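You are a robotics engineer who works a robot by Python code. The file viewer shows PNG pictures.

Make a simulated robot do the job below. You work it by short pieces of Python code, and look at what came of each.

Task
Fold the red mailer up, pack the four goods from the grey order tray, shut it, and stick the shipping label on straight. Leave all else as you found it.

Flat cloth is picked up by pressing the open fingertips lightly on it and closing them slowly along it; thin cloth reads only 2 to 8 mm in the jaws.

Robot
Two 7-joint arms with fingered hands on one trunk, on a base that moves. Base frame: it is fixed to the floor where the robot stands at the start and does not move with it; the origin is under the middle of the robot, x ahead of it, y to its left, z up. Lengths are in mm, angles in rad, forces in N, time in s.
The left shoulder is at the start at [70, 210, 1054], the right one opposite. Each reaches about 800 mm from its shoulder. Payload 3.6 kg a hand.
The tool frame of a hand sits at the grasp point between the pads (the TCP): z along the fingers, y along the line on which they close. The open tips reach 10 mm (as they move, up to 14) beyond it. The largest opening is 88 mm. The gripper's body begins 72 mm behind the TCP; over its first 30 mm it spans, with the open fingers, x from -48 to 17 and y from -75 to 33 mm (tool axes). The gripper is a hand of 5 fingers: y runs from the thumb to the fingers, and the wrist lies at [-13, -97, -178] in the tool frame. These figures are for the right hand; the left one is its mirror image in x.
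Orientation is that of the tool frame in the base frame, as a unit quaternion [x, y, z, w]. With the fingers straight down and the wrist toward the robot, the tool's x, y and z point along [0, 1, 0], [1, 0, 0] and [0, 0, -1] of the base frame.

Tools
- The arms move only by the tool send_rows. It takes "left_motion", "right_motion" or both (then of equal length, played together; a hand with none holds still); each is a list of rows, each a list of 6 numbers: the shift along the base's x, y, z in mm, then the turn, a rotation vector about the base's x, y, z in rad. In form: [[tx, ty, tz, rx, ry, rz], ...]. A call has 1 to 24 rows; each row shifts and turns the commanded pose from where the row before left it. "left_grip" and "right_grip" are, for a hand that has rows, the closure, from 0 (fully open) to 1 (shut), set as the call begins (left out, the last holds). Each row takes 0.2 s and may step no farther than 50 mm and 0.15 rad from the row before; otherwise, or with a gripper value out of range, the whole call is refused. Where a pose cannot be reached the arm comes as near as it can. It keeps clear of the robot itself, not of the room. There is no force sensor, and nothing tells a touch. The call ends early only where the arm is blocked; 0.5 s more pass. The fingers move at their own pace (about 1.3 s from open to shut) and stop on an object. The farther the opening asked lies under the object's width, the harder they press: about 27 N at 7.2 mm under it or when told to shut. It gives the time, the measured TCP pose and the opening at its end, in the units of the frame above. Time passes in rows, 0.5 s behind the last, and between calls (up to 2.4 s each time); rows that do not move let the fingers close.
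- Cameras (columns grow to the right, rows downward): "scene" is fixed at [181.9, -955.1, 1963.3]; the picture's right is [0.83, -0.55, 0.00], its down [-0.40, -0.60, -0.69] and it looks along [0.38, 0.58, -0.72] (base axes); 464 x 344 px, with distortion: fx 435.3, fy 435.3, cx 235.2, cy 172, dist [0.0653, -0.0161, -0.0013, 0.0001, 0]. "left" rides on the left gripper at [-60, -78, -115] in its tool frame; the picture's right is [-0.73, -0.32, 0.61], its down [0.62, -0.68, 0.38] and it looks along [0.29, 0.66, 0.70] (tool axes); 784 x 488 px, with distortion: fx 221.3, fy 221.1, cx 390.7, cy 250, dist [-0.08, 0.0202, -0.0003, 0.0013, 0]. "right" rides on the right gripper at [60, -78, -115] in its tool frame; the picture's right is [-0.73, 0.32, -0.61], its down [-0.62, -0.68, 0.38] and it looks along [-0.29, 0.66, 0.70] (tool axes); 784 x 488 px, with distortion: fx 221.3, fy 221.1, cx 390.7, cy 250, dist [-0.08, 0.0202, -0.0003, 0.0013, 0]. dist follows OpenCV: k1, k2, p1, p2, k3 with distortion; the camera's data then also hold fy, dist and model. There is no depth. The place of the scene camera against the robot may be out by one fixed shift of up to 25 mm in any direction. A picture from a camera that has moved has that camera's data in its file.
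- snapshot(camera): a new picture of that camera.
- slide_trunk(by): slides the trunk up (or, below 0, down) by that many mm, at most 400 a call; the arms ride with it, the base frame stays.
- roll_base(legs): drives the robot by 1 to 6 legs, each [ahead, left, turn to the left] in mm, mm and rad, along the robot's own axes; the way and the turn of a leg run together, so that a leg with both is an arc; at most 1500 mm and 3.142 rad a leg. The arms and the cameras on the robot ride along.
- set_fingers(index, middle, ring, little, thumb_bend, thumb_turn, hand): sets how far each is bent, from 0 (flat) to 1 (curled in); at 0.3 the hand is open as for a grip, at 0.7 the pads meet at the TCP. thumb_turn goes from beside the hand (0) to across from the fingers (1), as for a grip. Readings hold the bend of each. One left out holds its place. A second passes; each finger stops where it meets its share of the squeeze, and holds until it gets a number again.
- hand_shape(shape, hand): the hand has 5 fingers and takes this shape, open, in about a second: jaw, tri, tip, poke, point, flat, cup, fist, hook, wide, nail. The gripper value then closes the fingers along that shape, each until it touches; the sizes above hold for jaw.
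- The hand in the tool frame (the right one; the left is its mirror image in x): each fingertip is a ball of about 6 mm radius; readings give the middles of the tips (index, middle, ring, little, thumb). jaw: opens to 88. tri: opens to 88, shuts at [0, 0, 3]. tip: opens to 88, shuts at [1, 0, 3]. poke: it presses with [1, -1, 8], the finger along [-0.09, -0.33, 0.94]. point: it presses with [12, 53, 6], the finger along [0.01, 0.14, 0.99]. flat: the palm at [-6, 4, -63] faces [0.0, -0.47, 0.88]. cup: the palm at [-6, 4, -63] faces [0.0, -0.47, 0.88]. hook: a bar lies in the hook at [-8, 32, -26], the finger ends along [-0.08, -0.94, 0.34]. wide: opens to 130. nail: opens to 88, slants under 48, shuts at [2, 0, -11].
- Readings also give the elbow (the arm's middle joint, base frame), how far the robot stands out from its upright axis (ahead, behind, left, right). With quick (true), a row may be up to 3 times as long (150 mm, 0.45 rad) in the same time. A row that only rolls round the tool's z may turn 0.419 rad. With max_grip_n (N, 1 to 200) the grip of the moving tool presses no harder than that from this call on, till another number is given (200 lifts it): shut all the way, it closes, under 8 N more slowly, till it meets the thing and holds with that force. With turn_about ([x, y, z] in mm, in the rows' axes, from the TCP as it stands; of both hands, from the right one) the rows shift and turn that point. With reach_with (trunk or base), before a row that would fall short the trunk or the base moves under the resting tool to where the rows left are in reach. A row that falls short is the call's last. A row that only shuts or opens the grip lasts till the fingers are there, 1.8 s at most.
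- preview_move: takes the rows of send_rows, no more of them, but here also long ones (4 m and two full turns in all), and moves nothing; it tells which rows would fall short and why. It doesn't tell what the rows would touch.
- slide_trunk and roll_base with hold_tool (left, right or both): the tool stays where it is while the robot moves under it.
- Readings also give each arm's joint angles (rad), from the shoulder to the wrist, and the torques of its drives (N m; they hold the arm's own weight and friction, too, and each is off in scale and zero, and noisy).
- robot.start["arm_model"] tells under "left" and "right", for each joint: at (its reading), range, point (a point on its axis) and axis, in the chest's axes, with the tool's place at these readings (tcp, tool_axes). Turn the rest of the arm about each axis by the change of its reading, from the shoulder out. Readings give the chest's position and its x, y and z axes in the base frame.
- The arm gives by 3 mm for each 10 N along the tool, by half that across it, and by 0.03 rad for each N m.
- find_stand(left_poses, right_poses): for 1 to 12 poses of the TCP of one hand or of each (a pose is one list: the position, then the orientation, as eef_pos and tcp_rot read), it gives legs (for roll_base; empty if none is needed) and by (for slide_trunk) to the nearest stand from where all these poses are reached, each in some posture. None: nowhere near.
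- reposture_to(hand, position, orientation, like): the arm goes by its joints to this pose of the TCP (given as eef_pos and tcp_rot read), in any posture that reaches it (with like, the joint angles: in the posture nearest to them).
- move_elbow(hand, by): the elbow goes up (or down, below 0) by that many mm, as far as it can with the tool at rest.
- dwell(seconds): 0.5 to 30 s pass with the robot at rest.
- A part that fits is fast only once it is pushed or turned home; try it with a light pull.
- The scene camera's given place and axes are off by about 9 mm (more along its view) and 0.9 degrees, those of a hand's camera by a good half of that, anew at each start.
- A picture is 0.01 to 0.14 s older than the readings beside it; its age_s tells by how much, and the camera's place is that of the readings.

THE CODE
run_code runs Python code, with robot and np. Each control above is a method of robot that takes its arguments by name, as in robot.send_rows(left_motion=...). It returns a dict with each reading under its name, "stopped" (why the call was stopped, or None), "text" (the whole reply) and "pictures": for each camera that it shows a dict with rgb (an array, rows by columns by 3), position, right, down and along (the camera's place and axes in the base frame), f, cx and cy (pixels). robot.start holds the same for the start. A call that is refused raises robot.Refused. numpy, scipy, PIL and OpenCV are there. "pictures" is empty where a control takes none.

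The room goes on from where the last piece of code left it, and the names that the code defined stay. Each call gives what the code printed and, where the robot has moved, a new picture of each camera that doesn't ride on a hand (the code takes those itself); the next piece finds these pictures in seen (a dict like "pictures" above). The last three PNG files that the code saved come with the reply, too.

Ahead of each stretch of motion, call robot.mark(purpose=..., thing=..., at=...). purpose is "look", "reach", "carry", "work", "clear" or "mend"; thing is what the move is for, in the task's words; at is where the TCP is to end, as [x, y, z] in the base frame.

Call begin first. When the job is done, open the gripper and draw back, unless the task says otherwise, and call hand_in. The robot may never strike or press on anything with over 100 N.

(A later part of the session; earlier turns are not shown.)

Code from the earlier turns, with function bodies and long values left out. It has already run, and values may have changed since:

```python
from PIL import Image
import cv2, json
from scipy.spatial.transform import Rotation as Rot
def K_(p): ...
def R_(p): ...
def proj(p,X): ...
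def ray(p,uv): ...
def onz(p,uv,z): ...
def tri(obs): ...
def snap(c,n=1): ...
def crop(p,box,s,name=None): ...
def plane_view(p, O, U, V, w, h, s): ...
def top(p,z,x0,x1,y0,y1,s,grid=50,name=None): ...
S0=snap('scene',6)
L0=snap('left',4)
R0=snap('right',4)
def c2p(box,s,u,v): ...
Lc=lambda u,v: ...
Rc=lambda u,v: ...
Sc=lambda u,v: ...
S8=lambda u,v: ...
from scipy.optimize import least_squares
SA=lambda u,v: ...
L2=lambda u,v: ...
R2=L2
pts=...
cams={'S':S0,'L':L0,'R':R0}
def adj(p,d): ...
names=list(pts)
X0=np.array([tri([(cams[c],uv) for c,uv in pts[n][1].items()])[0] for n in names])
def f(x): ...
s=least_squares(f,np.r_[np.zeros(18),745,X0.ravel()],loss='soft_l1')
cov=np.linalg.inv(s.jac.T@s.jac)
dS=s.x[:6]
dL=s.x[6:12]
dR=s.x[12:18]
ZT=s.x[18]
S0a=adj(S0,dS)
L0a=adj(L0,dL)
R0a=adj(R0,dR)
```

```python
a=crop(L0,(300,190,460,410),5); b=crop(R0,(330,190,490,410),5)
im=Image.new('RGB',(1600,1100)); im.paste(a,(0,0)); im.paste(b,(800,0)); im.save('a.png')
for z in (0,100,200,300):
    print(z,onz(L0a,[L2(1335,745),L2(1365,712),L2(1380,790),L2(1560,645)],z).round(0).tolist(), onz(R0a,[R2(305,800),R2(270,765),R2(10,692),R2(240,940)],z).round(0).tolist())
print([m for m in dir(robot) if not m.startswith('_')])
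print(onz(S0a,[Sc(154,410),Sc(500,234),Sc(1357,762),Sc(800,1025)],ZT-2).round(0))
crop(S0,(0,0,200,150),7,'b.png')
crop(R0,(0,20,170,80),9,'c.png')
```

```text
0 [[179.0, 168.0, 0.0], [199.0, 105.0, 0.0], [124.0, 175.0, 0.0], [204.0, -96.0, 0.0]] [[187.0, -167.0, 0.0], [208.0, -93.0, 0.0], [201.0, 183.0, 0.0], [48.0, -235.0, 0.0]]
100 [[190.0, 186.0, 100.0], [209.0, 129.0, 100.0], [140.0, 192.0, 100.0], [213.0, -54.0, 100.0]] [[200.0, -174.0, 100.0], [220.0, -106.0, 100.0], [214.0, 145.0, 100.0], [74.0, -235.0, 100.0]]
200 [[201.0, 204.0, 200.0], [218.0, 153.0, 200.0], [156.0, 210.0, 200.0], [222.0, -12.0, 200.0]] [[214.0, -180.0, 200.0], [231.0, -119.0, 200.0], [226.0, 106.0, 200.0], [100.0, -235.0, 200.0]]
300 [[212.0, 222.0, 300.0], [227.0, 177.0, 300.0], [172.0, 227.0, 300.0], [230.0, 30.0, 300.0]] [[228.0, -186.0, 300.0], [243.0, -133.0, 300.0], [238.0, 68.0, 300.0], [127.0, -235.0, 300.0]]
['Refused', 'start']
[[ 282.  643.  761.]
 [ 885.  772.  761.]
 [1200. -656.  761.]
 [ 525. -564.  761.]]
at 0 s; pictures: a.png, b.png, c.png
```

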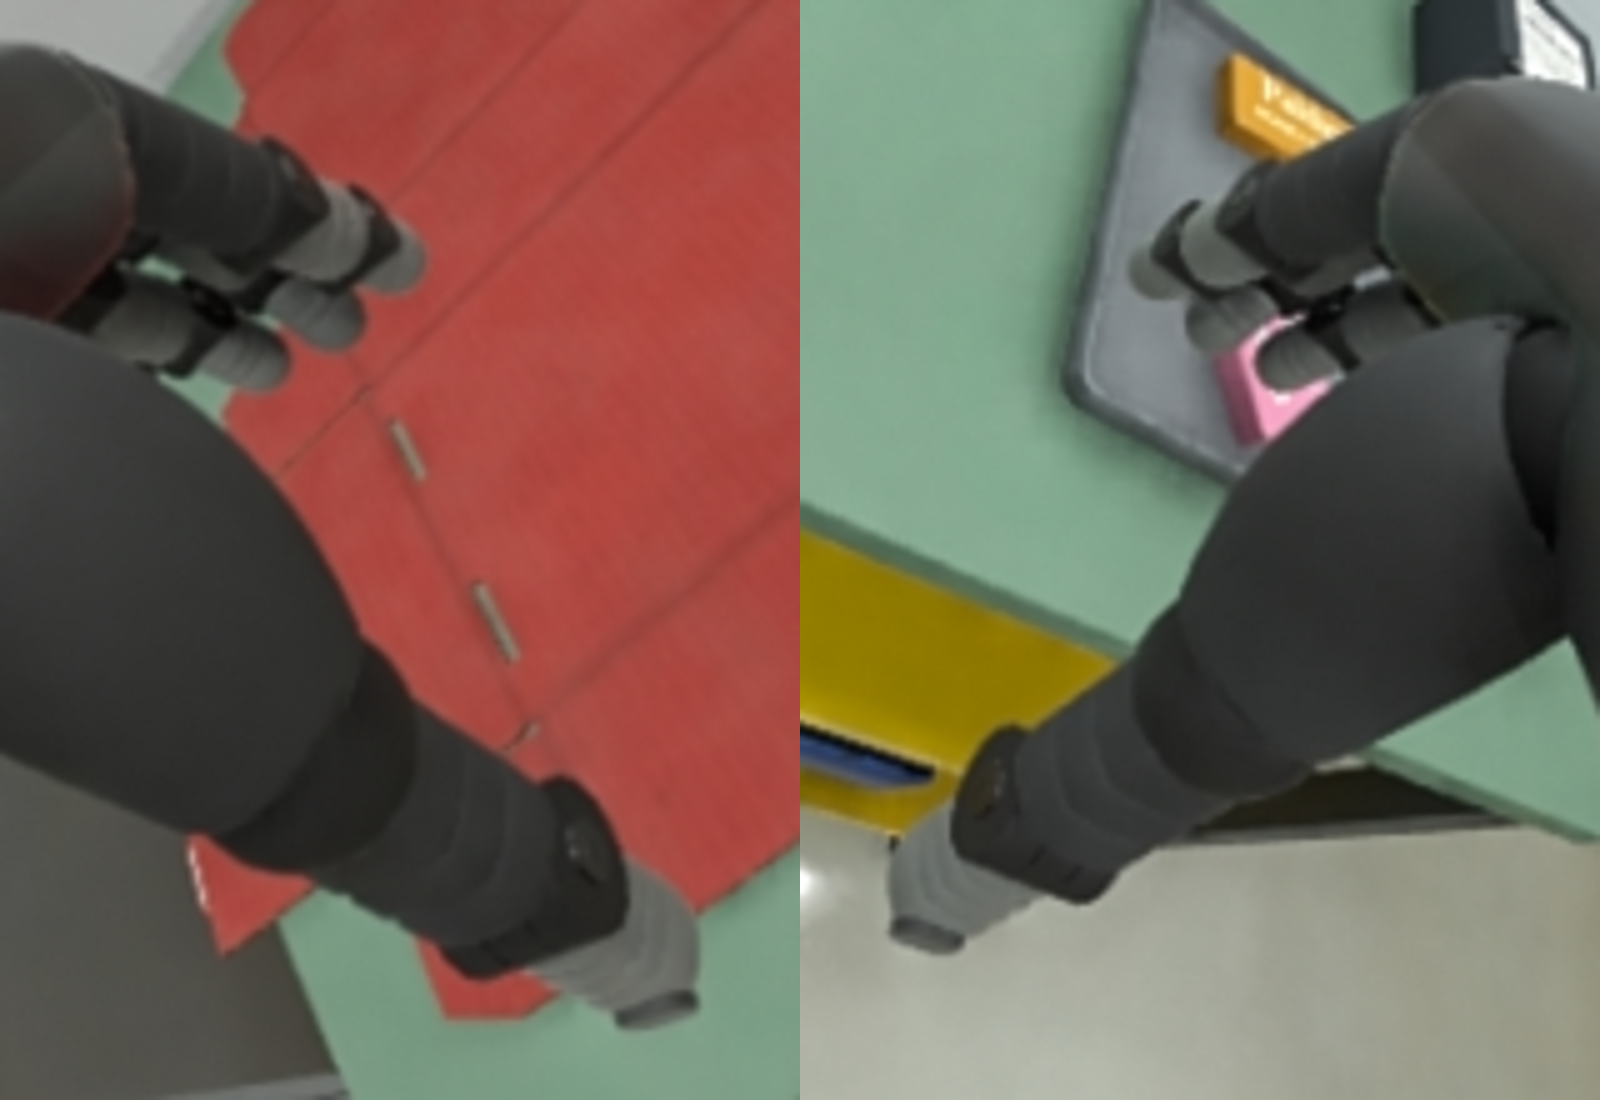

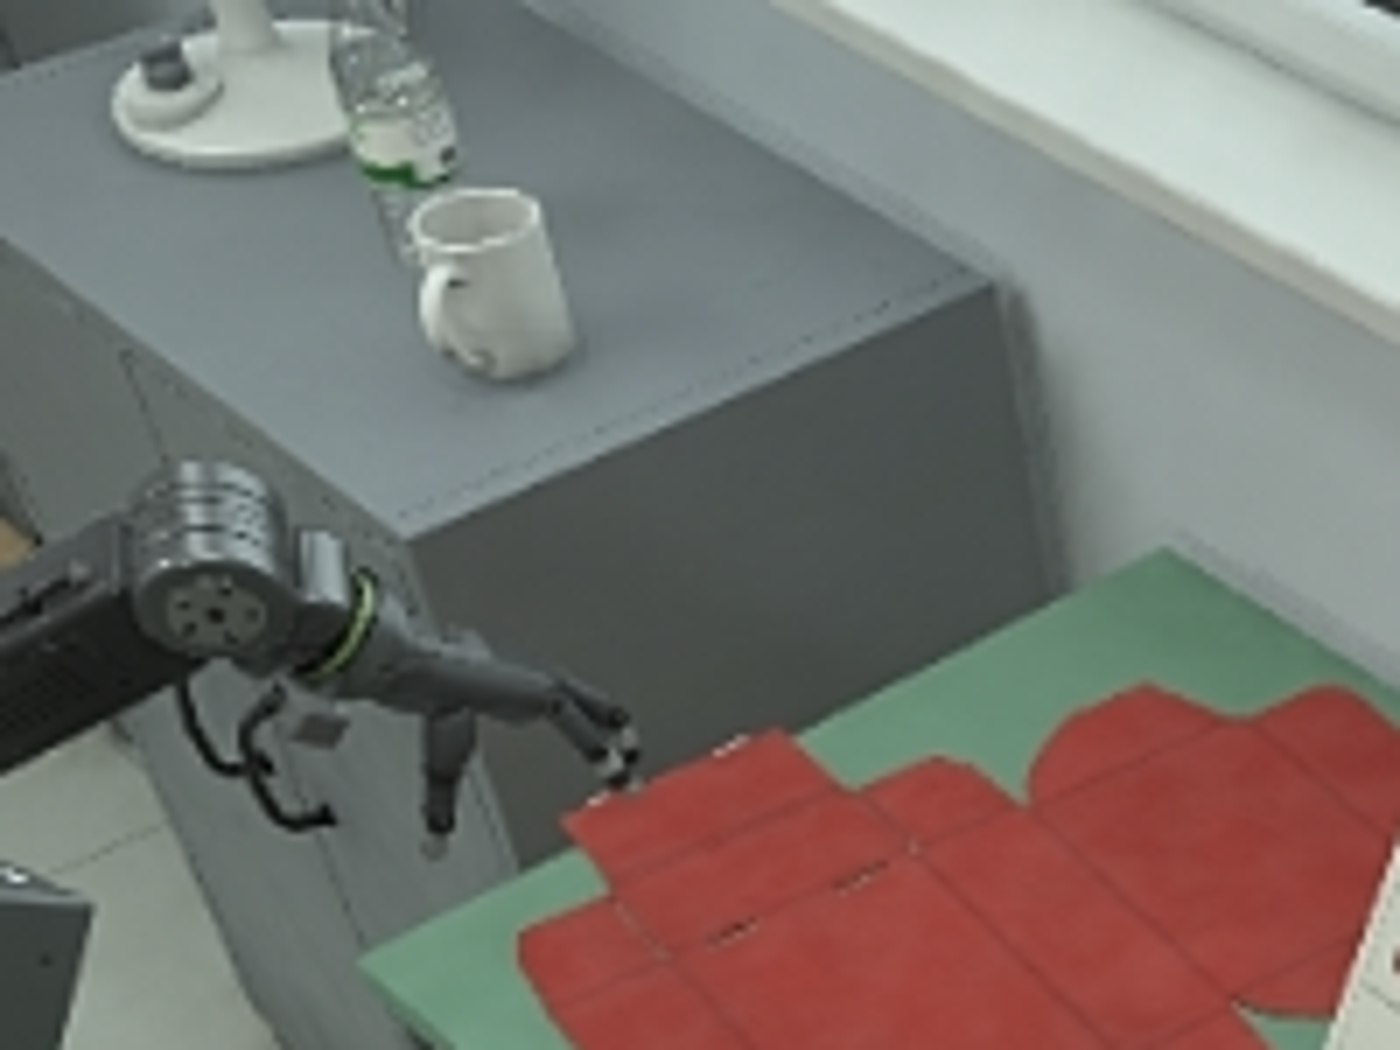

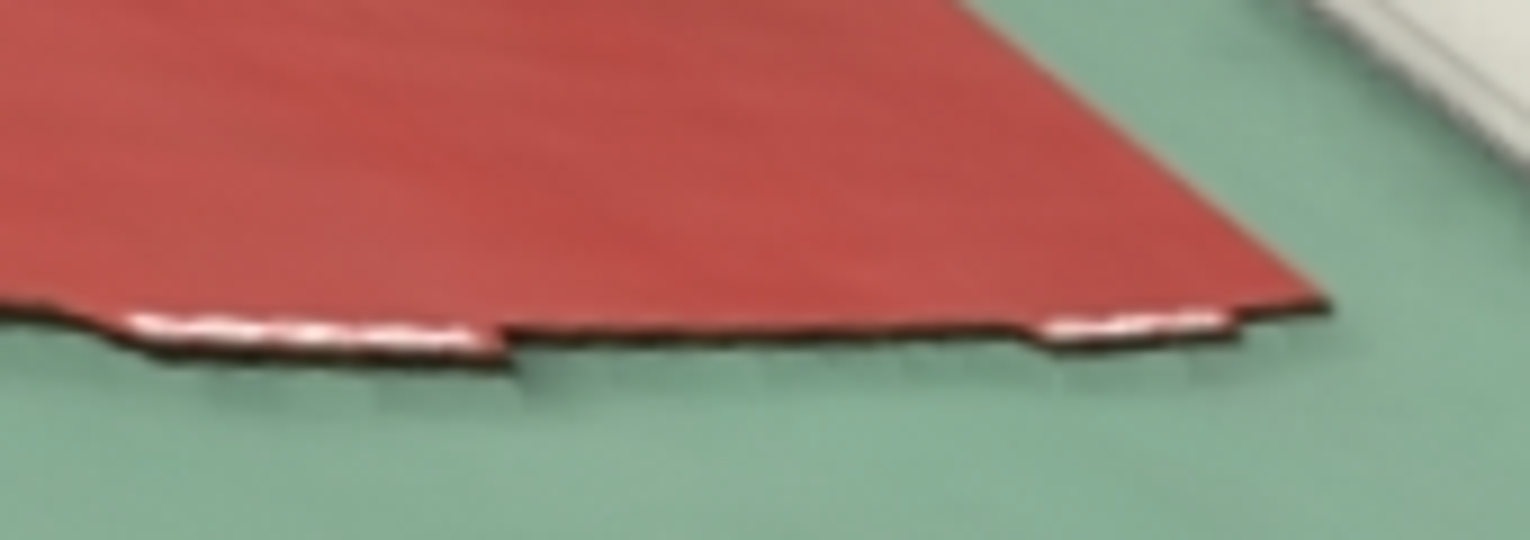

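```python
def onplane(p,uv,P0,n):
    d=ray(p,uv); n=np.array(n,float); t=((np.array(P0)-p['position'])@n)/(d@n); return p['position']+d*t[:,None]
nT=np.array([np.cos(.205),np.sin(.205),0])
S7=lambda u,v:c2p((0,0),7,u,v)
cb=onplane(S0a,[S7(992,283)],[885,772,0],nT)[0]; print('cab back',cb)
print('cab front',onz(S0a,[S7(408,540),S7(0,240)],cb[2]),'mug',onz(S0a,[S7(520,350)],cb[2]))
print('cab corner line from L', [onz(L0a,[L2(470,857),L2(735,812)],z).round(0).tolist() for z in (cb[2],600,400)])
print('sill wall', onplane(S0a,[Sc(1077,345),Sc(1070,362)],[900,772,0],nT))
w=onplane(S0a,[Sc(1077,345)],[900,772,0],nT)[0]
print('sill front',onz(S0a,[Sc(1043,372),Sc(335,0)],w[2]), (onz(S0a,[Sc(1043,372),Sc(335,0)],w[2])-[900,772,0])@nT)
AM=robot.start['arm_model']
def fk(side,q,full=False):
    m=AM[side]; Rm=np.eye(3); t=np.zeros(3); pts=[];axs=[]
    for i in range(7):
        p=np.array(m['point'][i]); a=np.array(m['axis'][i]); a=a/np.linalg.norm(a)
        pts.append(Rm@p+t); axs.append(Rm@a)
        Ri=Rot.from_rotvec(a*(q[i]-m['at'][i])).as_matrix()
        t=Rm@(p-Ri@p)+t; Rm=Rm@Ri
    P=Rm@np.array(m['tcp'])+t; Rt=Rm@np.array(m['tool_axes']).T
    return (P,Rt,np.array(pts),np.array(axs)) if full else (P,Rt)
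def ik(side,P,Rt,q0,it=80):
    # P,Rt in chest frame
    rg=np.array(AM[side]['range']); q=np.array(q0,float)
    for k in range(it):
        p,R,pts,ax=fk(side,q,True)
        e=np.r_[(P-p)/300,Rot.from_matrix(Rt@R.T).as_rotvec()]
        if np.linalg.norm(e)<5e-4: break
        J=np.r_[(np.cross(ax,p-pts)/300).T,ax.T]
        w=np.ones(7)
        for rep in range(3):
            Jw=J*w; dq=w*(Jw.T@np.linalg.solve(Jw@Jw.T+1e-3*np.eye(6),e))
            bad=((q>=rg[:,1]-1e-6)&(dq>0))|((q<=rg[:,0]+1e-6)&(dq<0))
            if not bad.any(): break
            w[bad]=0
        dq*=min(1,0.3/np.abs(dq).max()); q=np.clip(q+dq,rg[:,0],rg[:,1])
    p,R=fk(side,q)
    return q,np.linalg.norm(P-p),np.linalg.norm(Rot.from_matrix(Rt@R.T).as_rotvec())
for sd in('left','right'):
    print(fk(sd,AM[sd]['at'],True)[2])
# thumb / finger silhouettes in the tool's x=0 plane (right hand)
st=robot.start
Rt=Rot.from_quat(st['right_tcp_rot']).as_matrix(); Pt=np.array(st['right_eef_pos'])
im=plane_view(R0,Pt+Rt@np.array([0,-110,-110]),Rt[:,1],Rt[:,2],200,140,7).copy()
for y in range(-100,90,10):
    for z in range(-100,30,10):
        cv2.drawMarker(im,(int((y+110)*7),int((z+110)*7)),(255,255,0),cv2.MARKER_CROSS,8 if y%50==0 and z%50==0 else 3,1)
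for t in st['right_fingertips']:
    Xw=Pt+Rt@np.array(t); Xp=onplane(R0,proj(R0,Xw),Pt,Rt[:,0])[0]; tt=Rt.T@(Xp-Pt)
    cv2.circle(im,(int((tt[1]+110)*7),int((tt[2]+110)*7)),42,(0,255,255),1)
Image.fromarray(im).save('a.png')
```

```text
cab back [851.085 935.116 895.726]
cab front [[ 414.529  841.45   895.726]
 [ 295.224 1354.927  895.726]] mug [[ 547.9   1023.686  895.726]]
cab corner line from L [[[405.0, 838.0, 896.0], [340.0, 541.0, 896.0]], [[566.0, 1560.0, 600.0], [402.0, 810.0, 600.0]], [[675.0, 2049.0, 400.0], [444.0, 992.0, 400.0]]]
sill wall [[1109.583 -235.996 1095.986]
 [1108.965 -233.023 1071.085]]
sill front [[1048.561 -249.373 1095.986]
 [ 763.293  982.699 1095.986]] [-62.467 -90.953]
[[ 68.8 142.    0.3]
 [ 68.8 210.    0.3]
 [ 48.3 298.9 -11.6]
 [ 25.8 513.9 -26.6]
 [112.7 508.   17.6]
 [277.3 437.5 102.3]
 [310.4 437.5  58.4]]
[[  68.8 -142.7    0.2]
 [  68.8 -210.6    0.2]
 [  67.4 -298.1   28.6]
 [  92.1 -500.2  103. ]
 [ 176.5 -452.2  113.2]
 [ 315.3 -311.   109.3]
 [ 348.5 -311.    65.4]]
at 0 s; pictures: a.png
```

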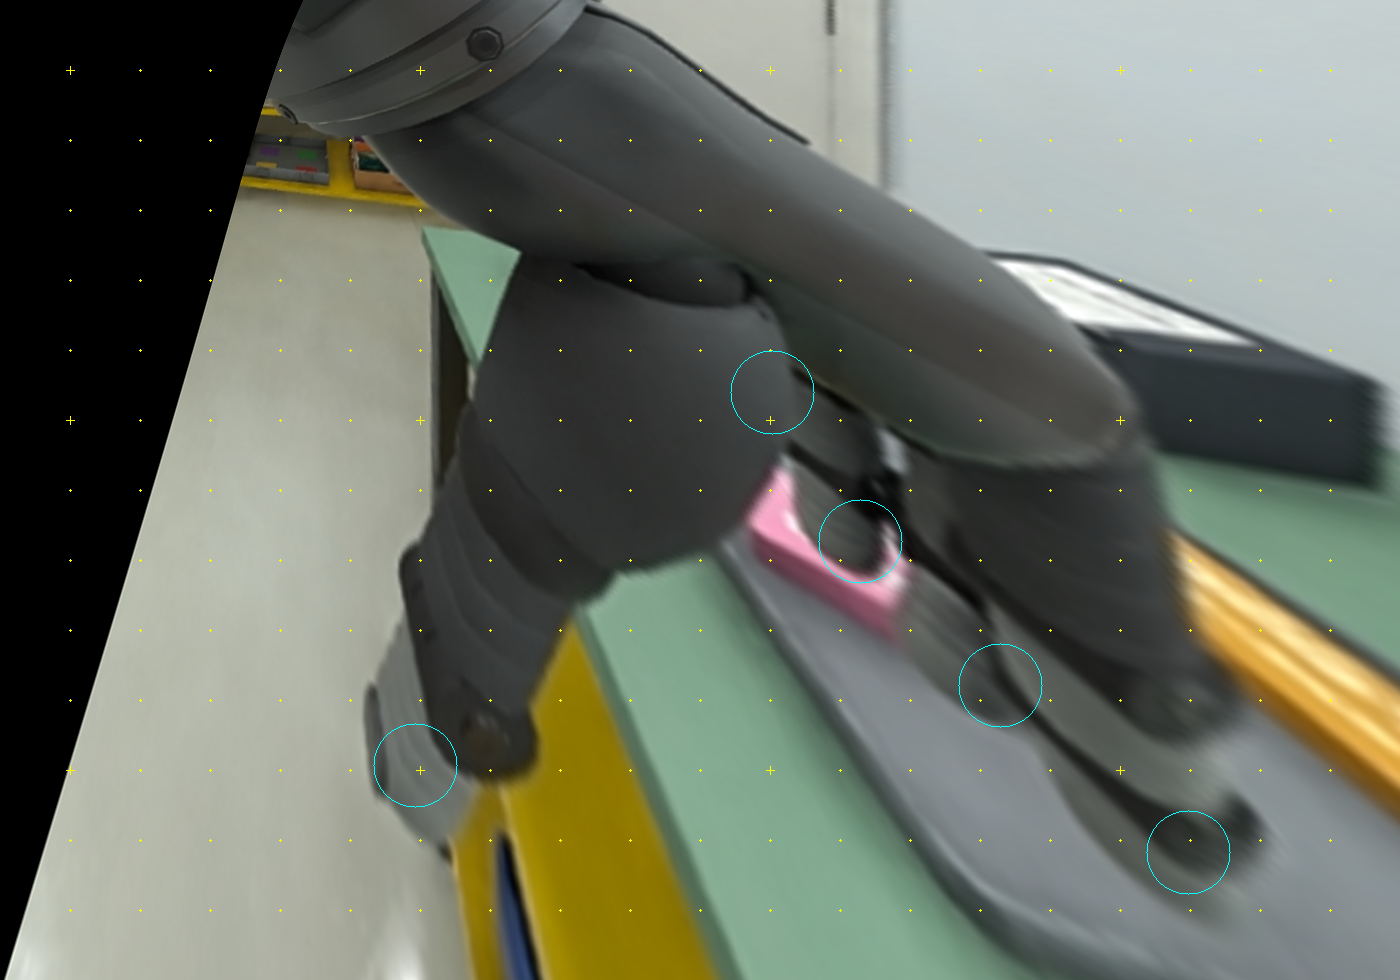

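```python
LAST=dict(robot.start)
def upd(r):
    global LAST
    LAST.update({k:v for k,v in r.items() if k not in('pictures',)}); return r
def pose(sd): return np.array(LAST[sd+'_eef_pos'],float),Rot.from_quat(LAST[sd+'_tcp_rot']).as_matrix()
robot.mark(purpose='reach',thing='red mailer',at=[317,815,976])
r=upd(robot.roll_base(legs=[[60,318,0.2]]))
print(r['text'])
L1=snap('left',3); R1=snap('right',3); S1=snap('scene',3)
Image.fromarray(L1['rgb']).resize((784*2,488*2),Image.BICUBIC).save('l.png')
Image.fromarray(R1['rgb']).resize((784*2,488*2),Image.BICUBIC).save('r.png')
```

```text
clock: 2.5
left_eef_pos: [310.3, 816.8, 978.8]
left_tcp_rot: [0.63, 0.777, -0.001, 0.0]
left_opening: 87.5
left_shape: jaw
left_bend: [0.3, 0.3, 0.3, 0.3, 0.3, 0.97]
left_fingertips: [[-5.0, 49.2, 2.1], [9.3, 50.5, 2.5], [22.5, 49.7, -0.1], [35.8, 48.5, -16.1], [-0.9, -49.8, 0.8]]
left_joint angles: [-1.045, 1.312, 1.511, 2.192, 1.494, -1.41, 0.368]
left_joint torques: [2.7, 5.77, 5.65, -0.74, -0.03, 0.46, 0.02]
left_elbow: [-50.3, 829.9, 1025.3]
right_eef_pos: [495.0, 117.3, 984.7]
right_tcp_rot: [0.63, 0.777, -0.002, 0.0]
right_opening: 87.6
right_shape: jaw
right_bend: [0.3, 0.3, 0.3, 0.3, 0.3, 0.97]
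right_fingertips: [[4.5, 49.0, 1.9], [-8.9, 50.2, 3.8], [-23.2, 49.7, 0.4], [-35.5, 48.8, -16.5], [-0.5, -50.4, 0.3]]
right_joint angles: [0.045, 1.888, 0.241, 2.337, 1.499, -1.117, 0.915]
right_joint torques: [5.49, 7.93, 4.88, -2.09, -0.14, 0.39, -0.07]
right_elbow: [223.4, -147.6, 1157.1]
trunk travel left (down, up): [-590.0, 350.0]
robot x, y, heading: [29.4, 326.0, 0.204]
stands out: [479.0, 267.0, 576.0, 574.0]
chest position: [29.0, 324.0, 1054.8]
chest axes: [[0.9785, 0.2064, -0.0013], [-0.2064, 0.9785, -0.0009], [0.0011, 0.0012, 1.0]]
at 3 s; pictures: scene, l.png, r.png
```

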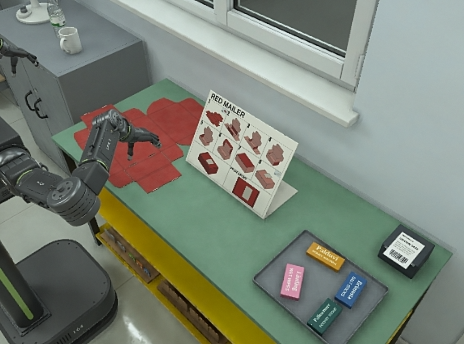

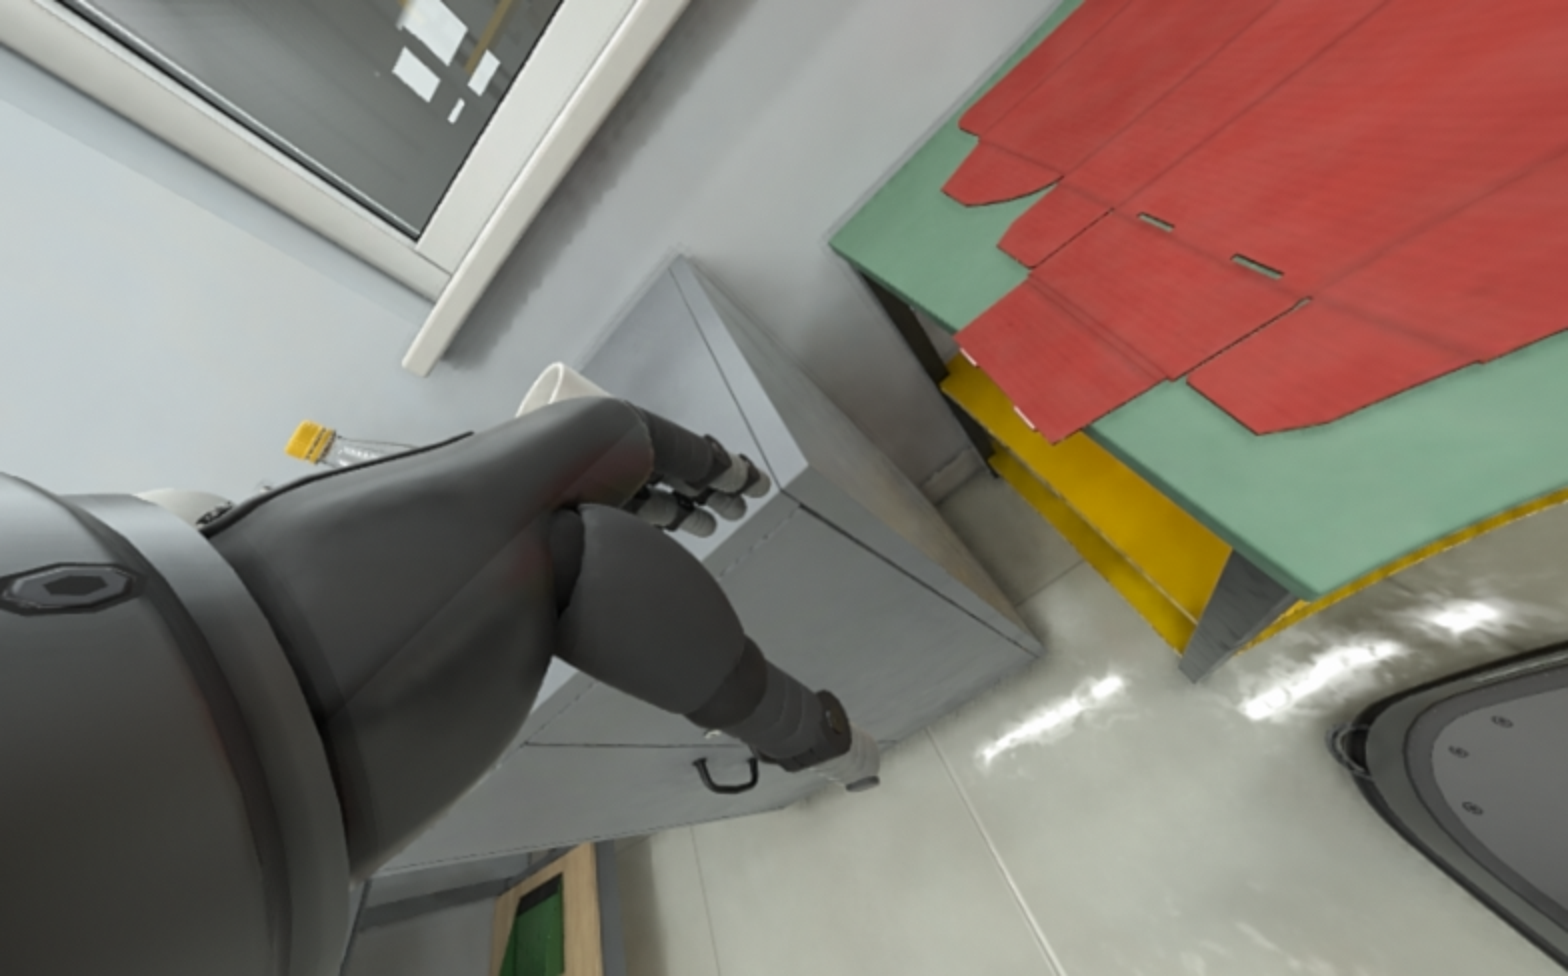

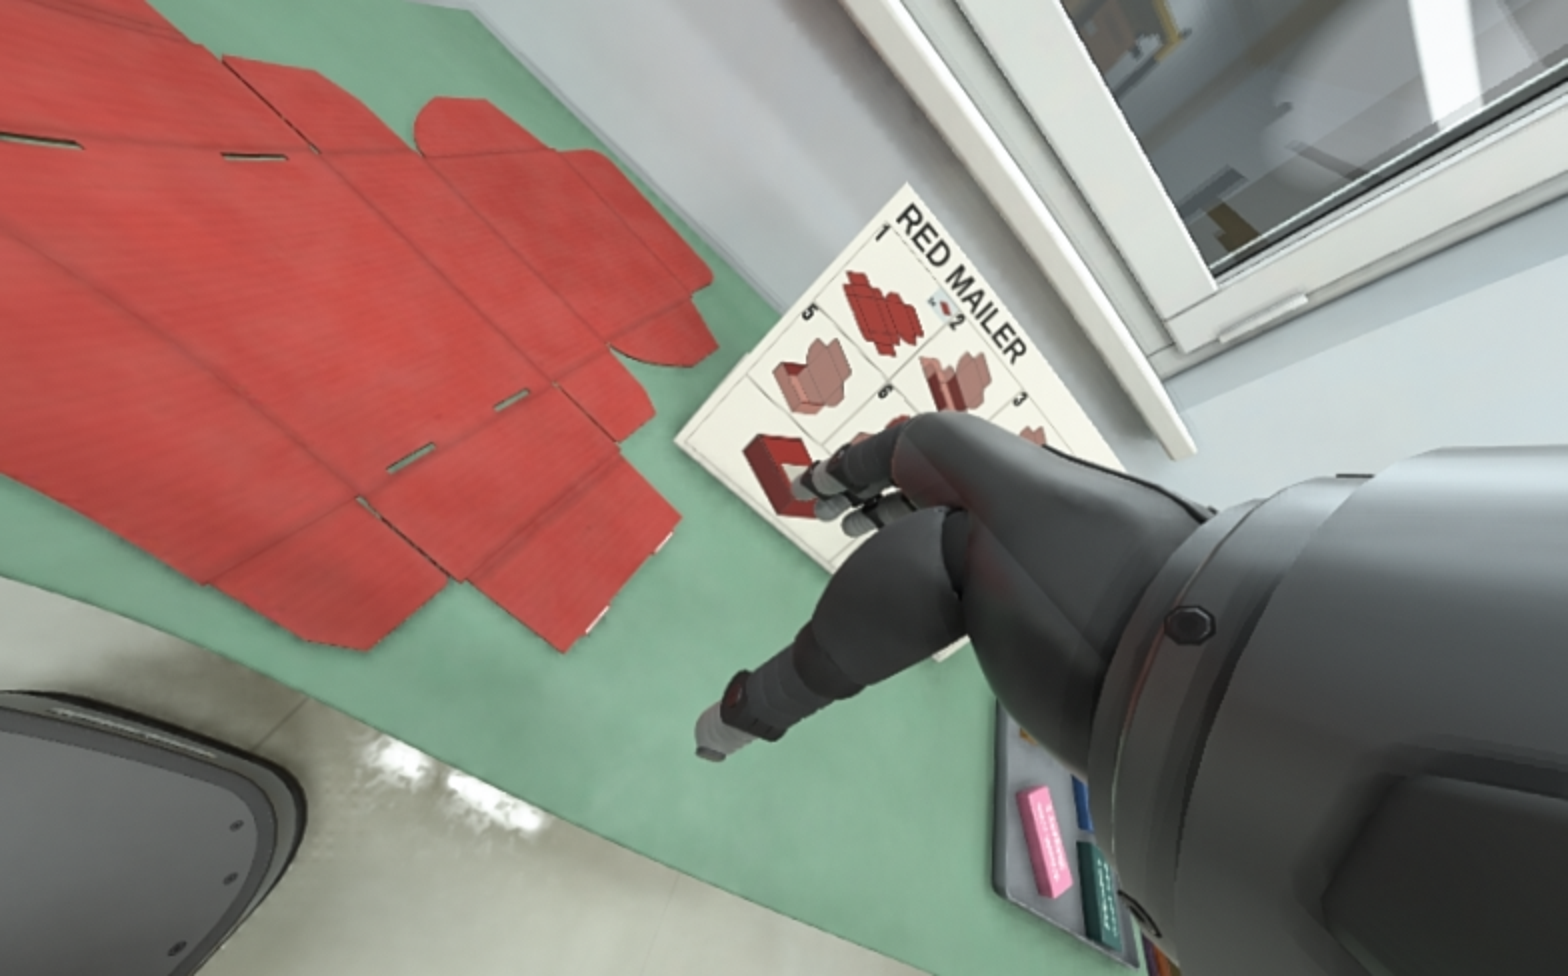

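```python
ST1=dict(LAST)
crop(R1,(0,0,380,340),4,'a.png')
crop(L1,(400,0,784,320),4,'b.png')
```

```text
at 3 s; pictures: a.png, b.png
```

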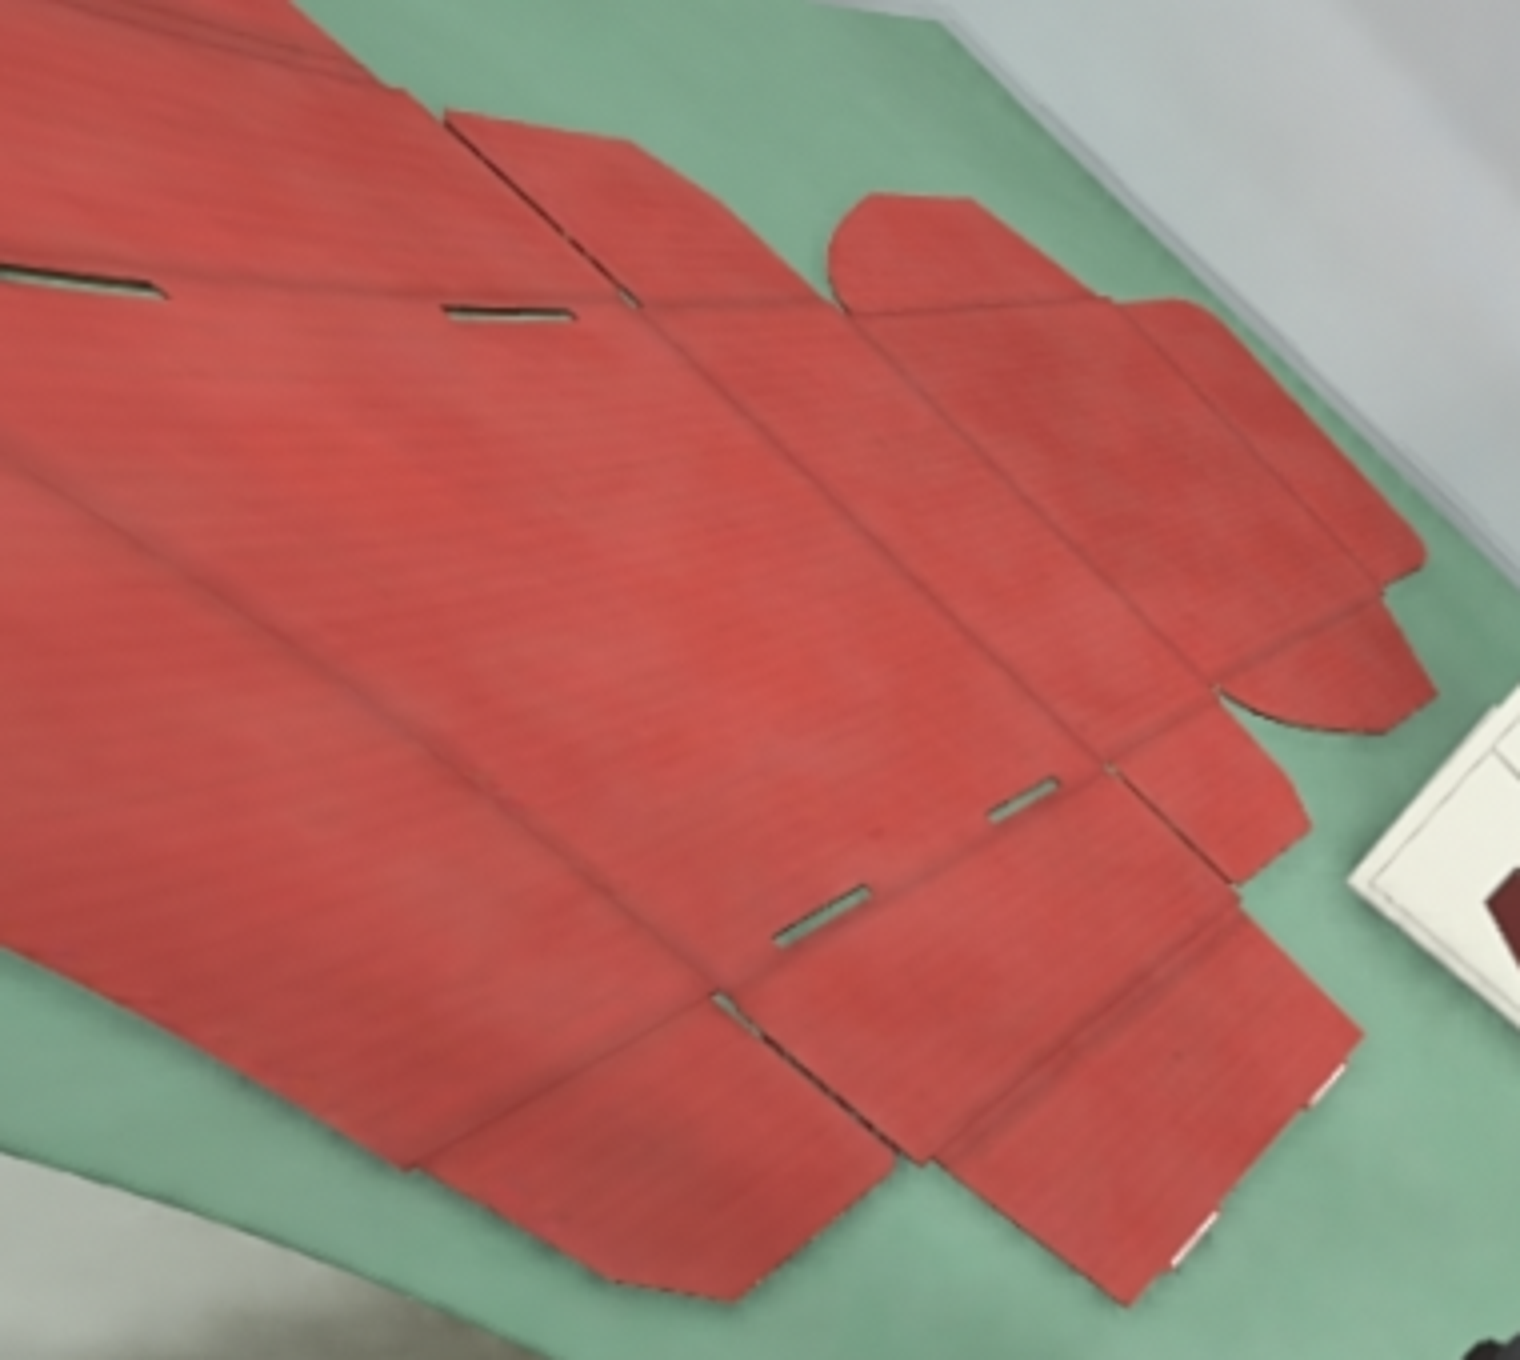

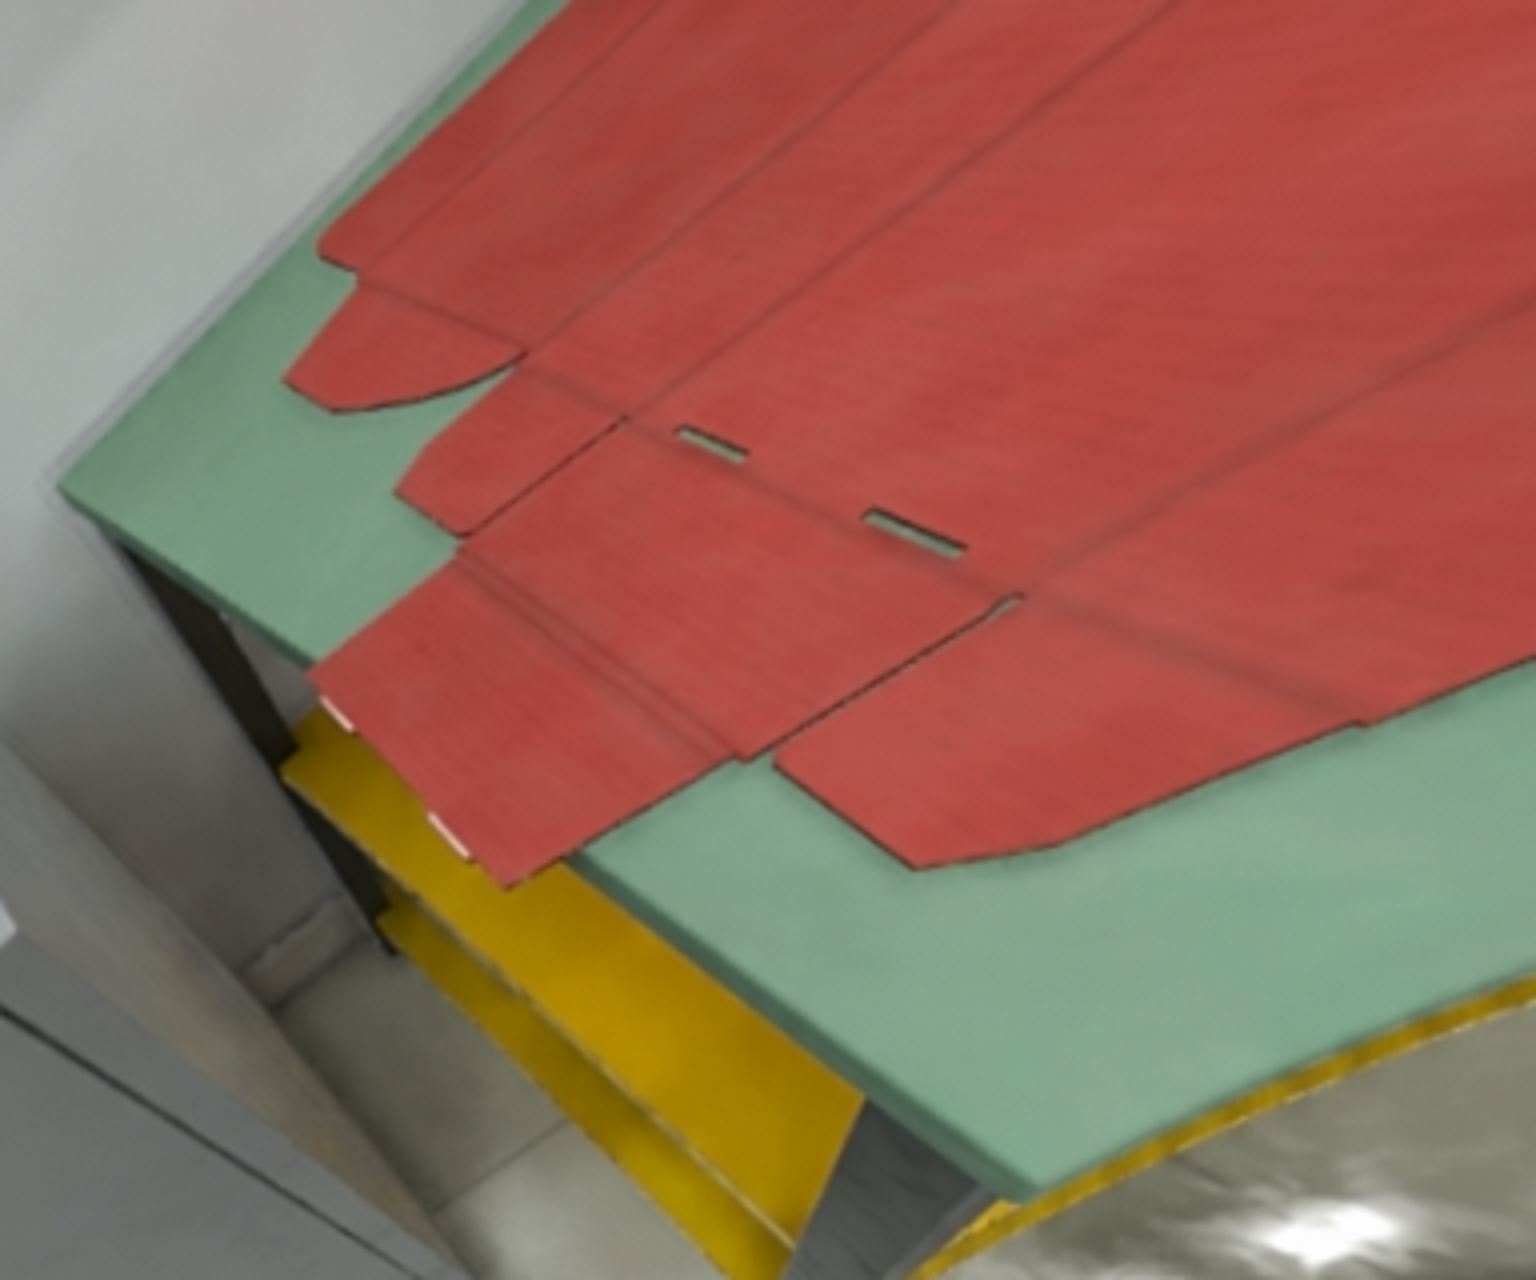

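```python
Ra=lambda u,v:c2p((0,0),4,u,v); Lb=lambda u,v:c2p((400,0),4,u,v)
pts={
'bFR':(1,{'L0':Lc(797,521),'R1':Ra(713,993),'S':SA(517,682)}),
'bBR':(1,{'L0':Lc(524,325),'R1':Ra(1108,766),'S':SA(806,530)}),
'bFL':(1,{'L0':Lc(309,939),'L1':Lb(1022,597),'S':SA(281,412)}),
'bBL':(1,{'L0':Lc(174,676),'L1':Lb(626,417),'R1':Ra(638,303),'S':SA(563,290)}),
'slRF':(1,{'L0':Lc(705,471),'R1':Ra(822,915),'S':SA(585,637)}),
'slRB':(1,{'L0':Lc(564,373),'R1':Ra(1024,800),'S':SA(733,562)}),
'slLF':(1,{'L0':Lc(277,857),'L1':Lb(915,533),'S':SA(356,388)}),
'slLB':(1,{'L0':Lc(206,720),'L1':Lb(712,443),'R1':Ra(510,313),'S':SA(503,325)}),
'inRB':(0,{'L0':Lc(795,70),'R0':Rc(90,268),'R1':Ra(1365,1034),'S':SA(973,720)}),
'inRF':(0,{'L0':Lc(1160,168),'R1':Ra(1127,1306),'S':SA(700,868)}),
'outRF':(0,{'L0':Lc(978,358),'R1':Ra(921,1166)}),
'inLF':(0,{'L0':Lc(57,1124),'L1':Lb(507,887),'S':SA(161,258)}),
'inLB':(0,{'L1':Lb(306,679),'S':SA(414,150)}),
'fwR':(0,{'L0':Lc(988,664),'R1':Ra(406,1171),'S':SA(378,748)}),
'fwL':(0,{'L1':Lb(1368,726),'S':SA(152,476)}),
'earFR':(0,{'L0':Lc(1145,453),'R1':Ra(735,1303),'S':SA(480,826)}),
'earFR2':(0,{'L0':Lc(1118,538),'R1':Ra(612,1279)}),
'earFL':(0,{'L0':Lc(236,1174),'L1':Lb(917,867),'S':SA(112,387)}),
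'earFL2':(0,{'L0':Lc(302,1174),'L1':Lb(1052,845)}),
'lidR':(0,{'L0':Lc(428,276),'R1':Ra(1215,688),'S':SA(928,462)}),
'lidL':(0,{'L1':Lb(527,352),'R1':Ra(848,314),'S':SA(697,246)}),
'earBR':(0,{'L0':Lc(560,175),'R1':Ra(1312,828),'S':SA(990,568)}),
'earBL':(0,{'L0':Lc(58,690),'L1':Lb(393,492),'R1':Ra(632,140),'S':SA(590,184)}),
'earBL0':(0,{'L1':Lb(461,535),'R1':Ra(444,108)}),
'dustR':(0,{'L0':Lc(393,129),'R1':Ra(1439,692)}),
'dustR2':(0,{'L0':Lc(443,152),'R1':Ra(1383,734)}),
'dustL':(0,{'L1':Lb(281,380),'R1':Ra(973,199),'S':SA(830,99)}),
'dustL2':(0,{'L1':Lb(333,410),'R1':Ra(870,192)}),
'tuckR':(0,{'L0':Lc(292,203),'R1':Ra(1382,588)}),
'tuckL':(0,{'L0':Lc(75,437),'L1':Lb(357,270),'R1':Ra(1112,302),'S':SA(945,140)}),
'tFL':(0,{'L0':L2(792,932),'L1':Lb(1035,1186),'S':Sc(154,410)}),
'tBL':(0,{'L1':Lb(57,484),'R1':Ra(940,21),'S':Sc(500,234)}),
'cBL':(0,{'L0':Lc(612,131),'R0':Rc(40,68),'R1':Ra(1348,882),'S':S8(48,643)}),
'cBR':(0,{'R0':Rc(1113,851),'R1':R2(938,660),'S':S8(672,1112)}),
'cTR':(0,{'R0':Rc(1537,242),'S':S8(945,505)}),
'cTL':(0,{'L0':L2(734,17),'R1':R2(907,182),'S':S8(246,77)}),
'cabF':(0,{'L0':L2(470,857),'L1':L2(806,466),'S':S7(408,540)}),
'cabB':(0,{'L1':L2(682,255),'S':S7(992,283)}),
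'trayBL':(0,{'R0':R2(806,371),'S':Sc(918,689)}),
'trayFL':(0,{'R0':R2(768,538),'R1':R2(996,888),'S':Sc(759,838)}),
}
cams={'S':S0,'L0':L0,'R0':R0,'L1':L1,'R1':R1}
def adjc(p,d):
    # d in the camera's own axes
    Rc_=R_(p).T; return adj(p,np.r_[Rc_@d[:3],Rc_@d[3:6]])
names=list(pts)
X0=np.array([tri([(cams[c],uv) for c,uv in pts[n][1].items()])[0] for n in names])
def getc(x):
    cs={'S':adj(S0,x[:6])}
    for j,c in enumerate(['L0','R0','L1','R1']):
        m=x[6:12] if c[0]=='L' else x[12:18]
        cs[c]=adj(adjc(cams[c],m),x[19+6*j:25+6*j])
    return cs
def f(x):
    cs=getc(x); zt=x[18]; X=x[43:].reshape(-1,3); r=[]
    for i,n in enumerate(names):
        for c,uv in pts[n][1].items(): r+=list((proj(cs[c],X[i])[0]-uv)/0.45)
        if pts[n][0]: r.append((X[i,2]-zt)/.3)
    r+=list(x[0:3]/12)+list(x[3:6]/0.009)+list(x[6:9]/3)+list(x[9:12]/0.005)+list(x[12:15]/3)+list(x[15:18]/0.005)
    for j in range(4): r+=list(x[19+6*j:22+6*j]/1.0)+list(x[22+6*j:25+6*j]/0.0015)
    return np.array(r)
s=least_squares(f,np.r_[np.zeros(18),762,np.zeros(24),X0.ravel()],loss='soft_l1')
print(s.x[:18].reshape(3,6),s.x[18],s.cost); print(s.x[19:43].reshape(4,6))
cov=np.linalg.inv(s.jac.T@s.jac); print('sd z',np.sqrt(cov[18,18]))
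XP=dict(zip(names,s.x[43:].reshape(-1,3)))
dS=s.x[:6]; mL=s.x[6:12]; mR=s.x[12:18]; ZT=s.x[18]; CS=getc(s.x)
C=np.mean([XP[k] for k in('bFR','bBR','bFL','bBL')],0); vv=(XP['bFL']+XP['bBL']-XP['bFR']-XP['bBR']); th=np.arctan2(-vv[0],vv[1]); print(C,np.degrees(th))
RB=Rot.from_rotvec([0,0,th]).as_matrix()
for n in names: print(n,XP[n].round(1),(RB.T@(XP[n]-C)).round(1))
```

```text
[[-12.926   9.464   6.204   0.007  -0.001   0.003]
 [  0.885  -1.143   9.605   0.002  -0.001   0.006]
 [ -0.168  -0.468  -4.141   0.     -0.002  -0.   ]] 760.9580778832483 50.93884370142168
[[ 0.165 -0.302  0.107  0.     0.    -0.001]
 [ 0.622  0.062 -0.027 -0.    -0.    -0.   ]
 [ 0.045  0.261 -0.362  0.    -0.     0.001]
 [-0.914 -0.078  0.229  0.     0.001  0.   ]]
sd z 5.171950877715845
[534.006 425.586 760.967] 5.018518964112259
bFR [462.1 295.4 760.9] [ -83.  -123.4   -0. ]
bBR [627.7 308.4 761. ] [  83.  -124.9    0.1]
bFL [439.6 541.6 761. ] [-83.9 123.8   0. ]
bBL [606.7 556.9 760.9] [ 83.9 124.5  -0.1]
slRF [501.8 303.3 760.9] [ -42.8 -119.    -0. ]
slRB [587.6 311.1 760.9] [  43.4 -118.8   -0.1]
slLF [479.8 540.8 761. ] [-43.9 119.5   0. ]
slLB [566.  548.8 761. ] [ 42.6 119.9   0. ]
inRB [635.9 147.  760.3] [  77.1 -286.4   -0.7]
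inRF [484.7 133.8 760.5] [ -74.6 -286.4   -0.4]
outRF [470.7 214.7 758.6] [ -81.5 -204.6   -2.4]
inLF [432.7 703.8 762.4] [-76.6 286.    1.4]
inLB [583.8 719.4 758.4] [ 75.3 288.4  -2.5]
fwR [387.1 289.3 758.3] [-158.3 -122.9   -2.6]
fwL [364.6 533.6 759.2] [-159.3  122.4   -1.8]
earFR [411.5 213.8 759.1] [-140.5 -200.3   -1.9]
earFR2 [396.8 238.  757.6] [-153.1 -174.9   -3.3]
earFL [375.1 612.2 762. ] [-141.9  199.8    1.1]
earFL2 [366.  586.1 757.7] [-153.3  174.5   -3.2]
lidR [702.3 321.7 763.1] [ 158.6 -118.2    2.2]
lidL [684.7 555.4 760.1] [161.5 116.2  -0.8]
earBR [694.1 239.8 758.9] [ 143.2 -199.1   -2.1]
earBL [658.1 638.1 760.3] [142.2 200.8  -0.7]
earBL0 [603.9 632.1 761.1] [ 87.7 199.6   0.1]
dustR [836.7 269.7 761.1] [ 287.9 -181.7    0.2]
dustR2 [776.1 264.  761.8] [ 227.  -182.2    0.8]
dustL [805.5 634.9 759.8] [288.7 184.8  -1.2]
dustL2 [746.1 629.1 760.8] [229.1 184.1  -0.1]
tuckR [864.2 344.8 758.1] [ 321.9 -109.3   -2.9]
tuckL [843.3 564.9 761.4] [320.3 111.8   0.4]
tFL [288.2 644.2 755.6] [-225.7  239.3   -5.4]
tBL [892.2 776.2 756. ] [387.5 318.   -4.9]
cBL [686.5 209.2 762.8] [ 133.  -228.9    1.9]
cBR [ 773.2 -202.   760.2] [ 183.4 -646.1   -0.8]
cTR [ 918.9 -171.4 1021.3] [ 331.2 -628.4  260.3]
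cTL [ 833.9  238.  1022.5] [ 282.3 -213.1  261.6]
cabF [419.9 835.7 897.2] [-77.8 418.5 136.2]
cabB [855.4 929.4 894.7] [364.3 473.8 133.8]
trayBL [ 861.3 -324.3  770.1] [ 260.4 -775.7    9.1]
trayFL [ 602.1 -380.4  763.8] [  -2.7 -808.9    2.8]
at 3 s; pictures: none, as the robot has not moved
```

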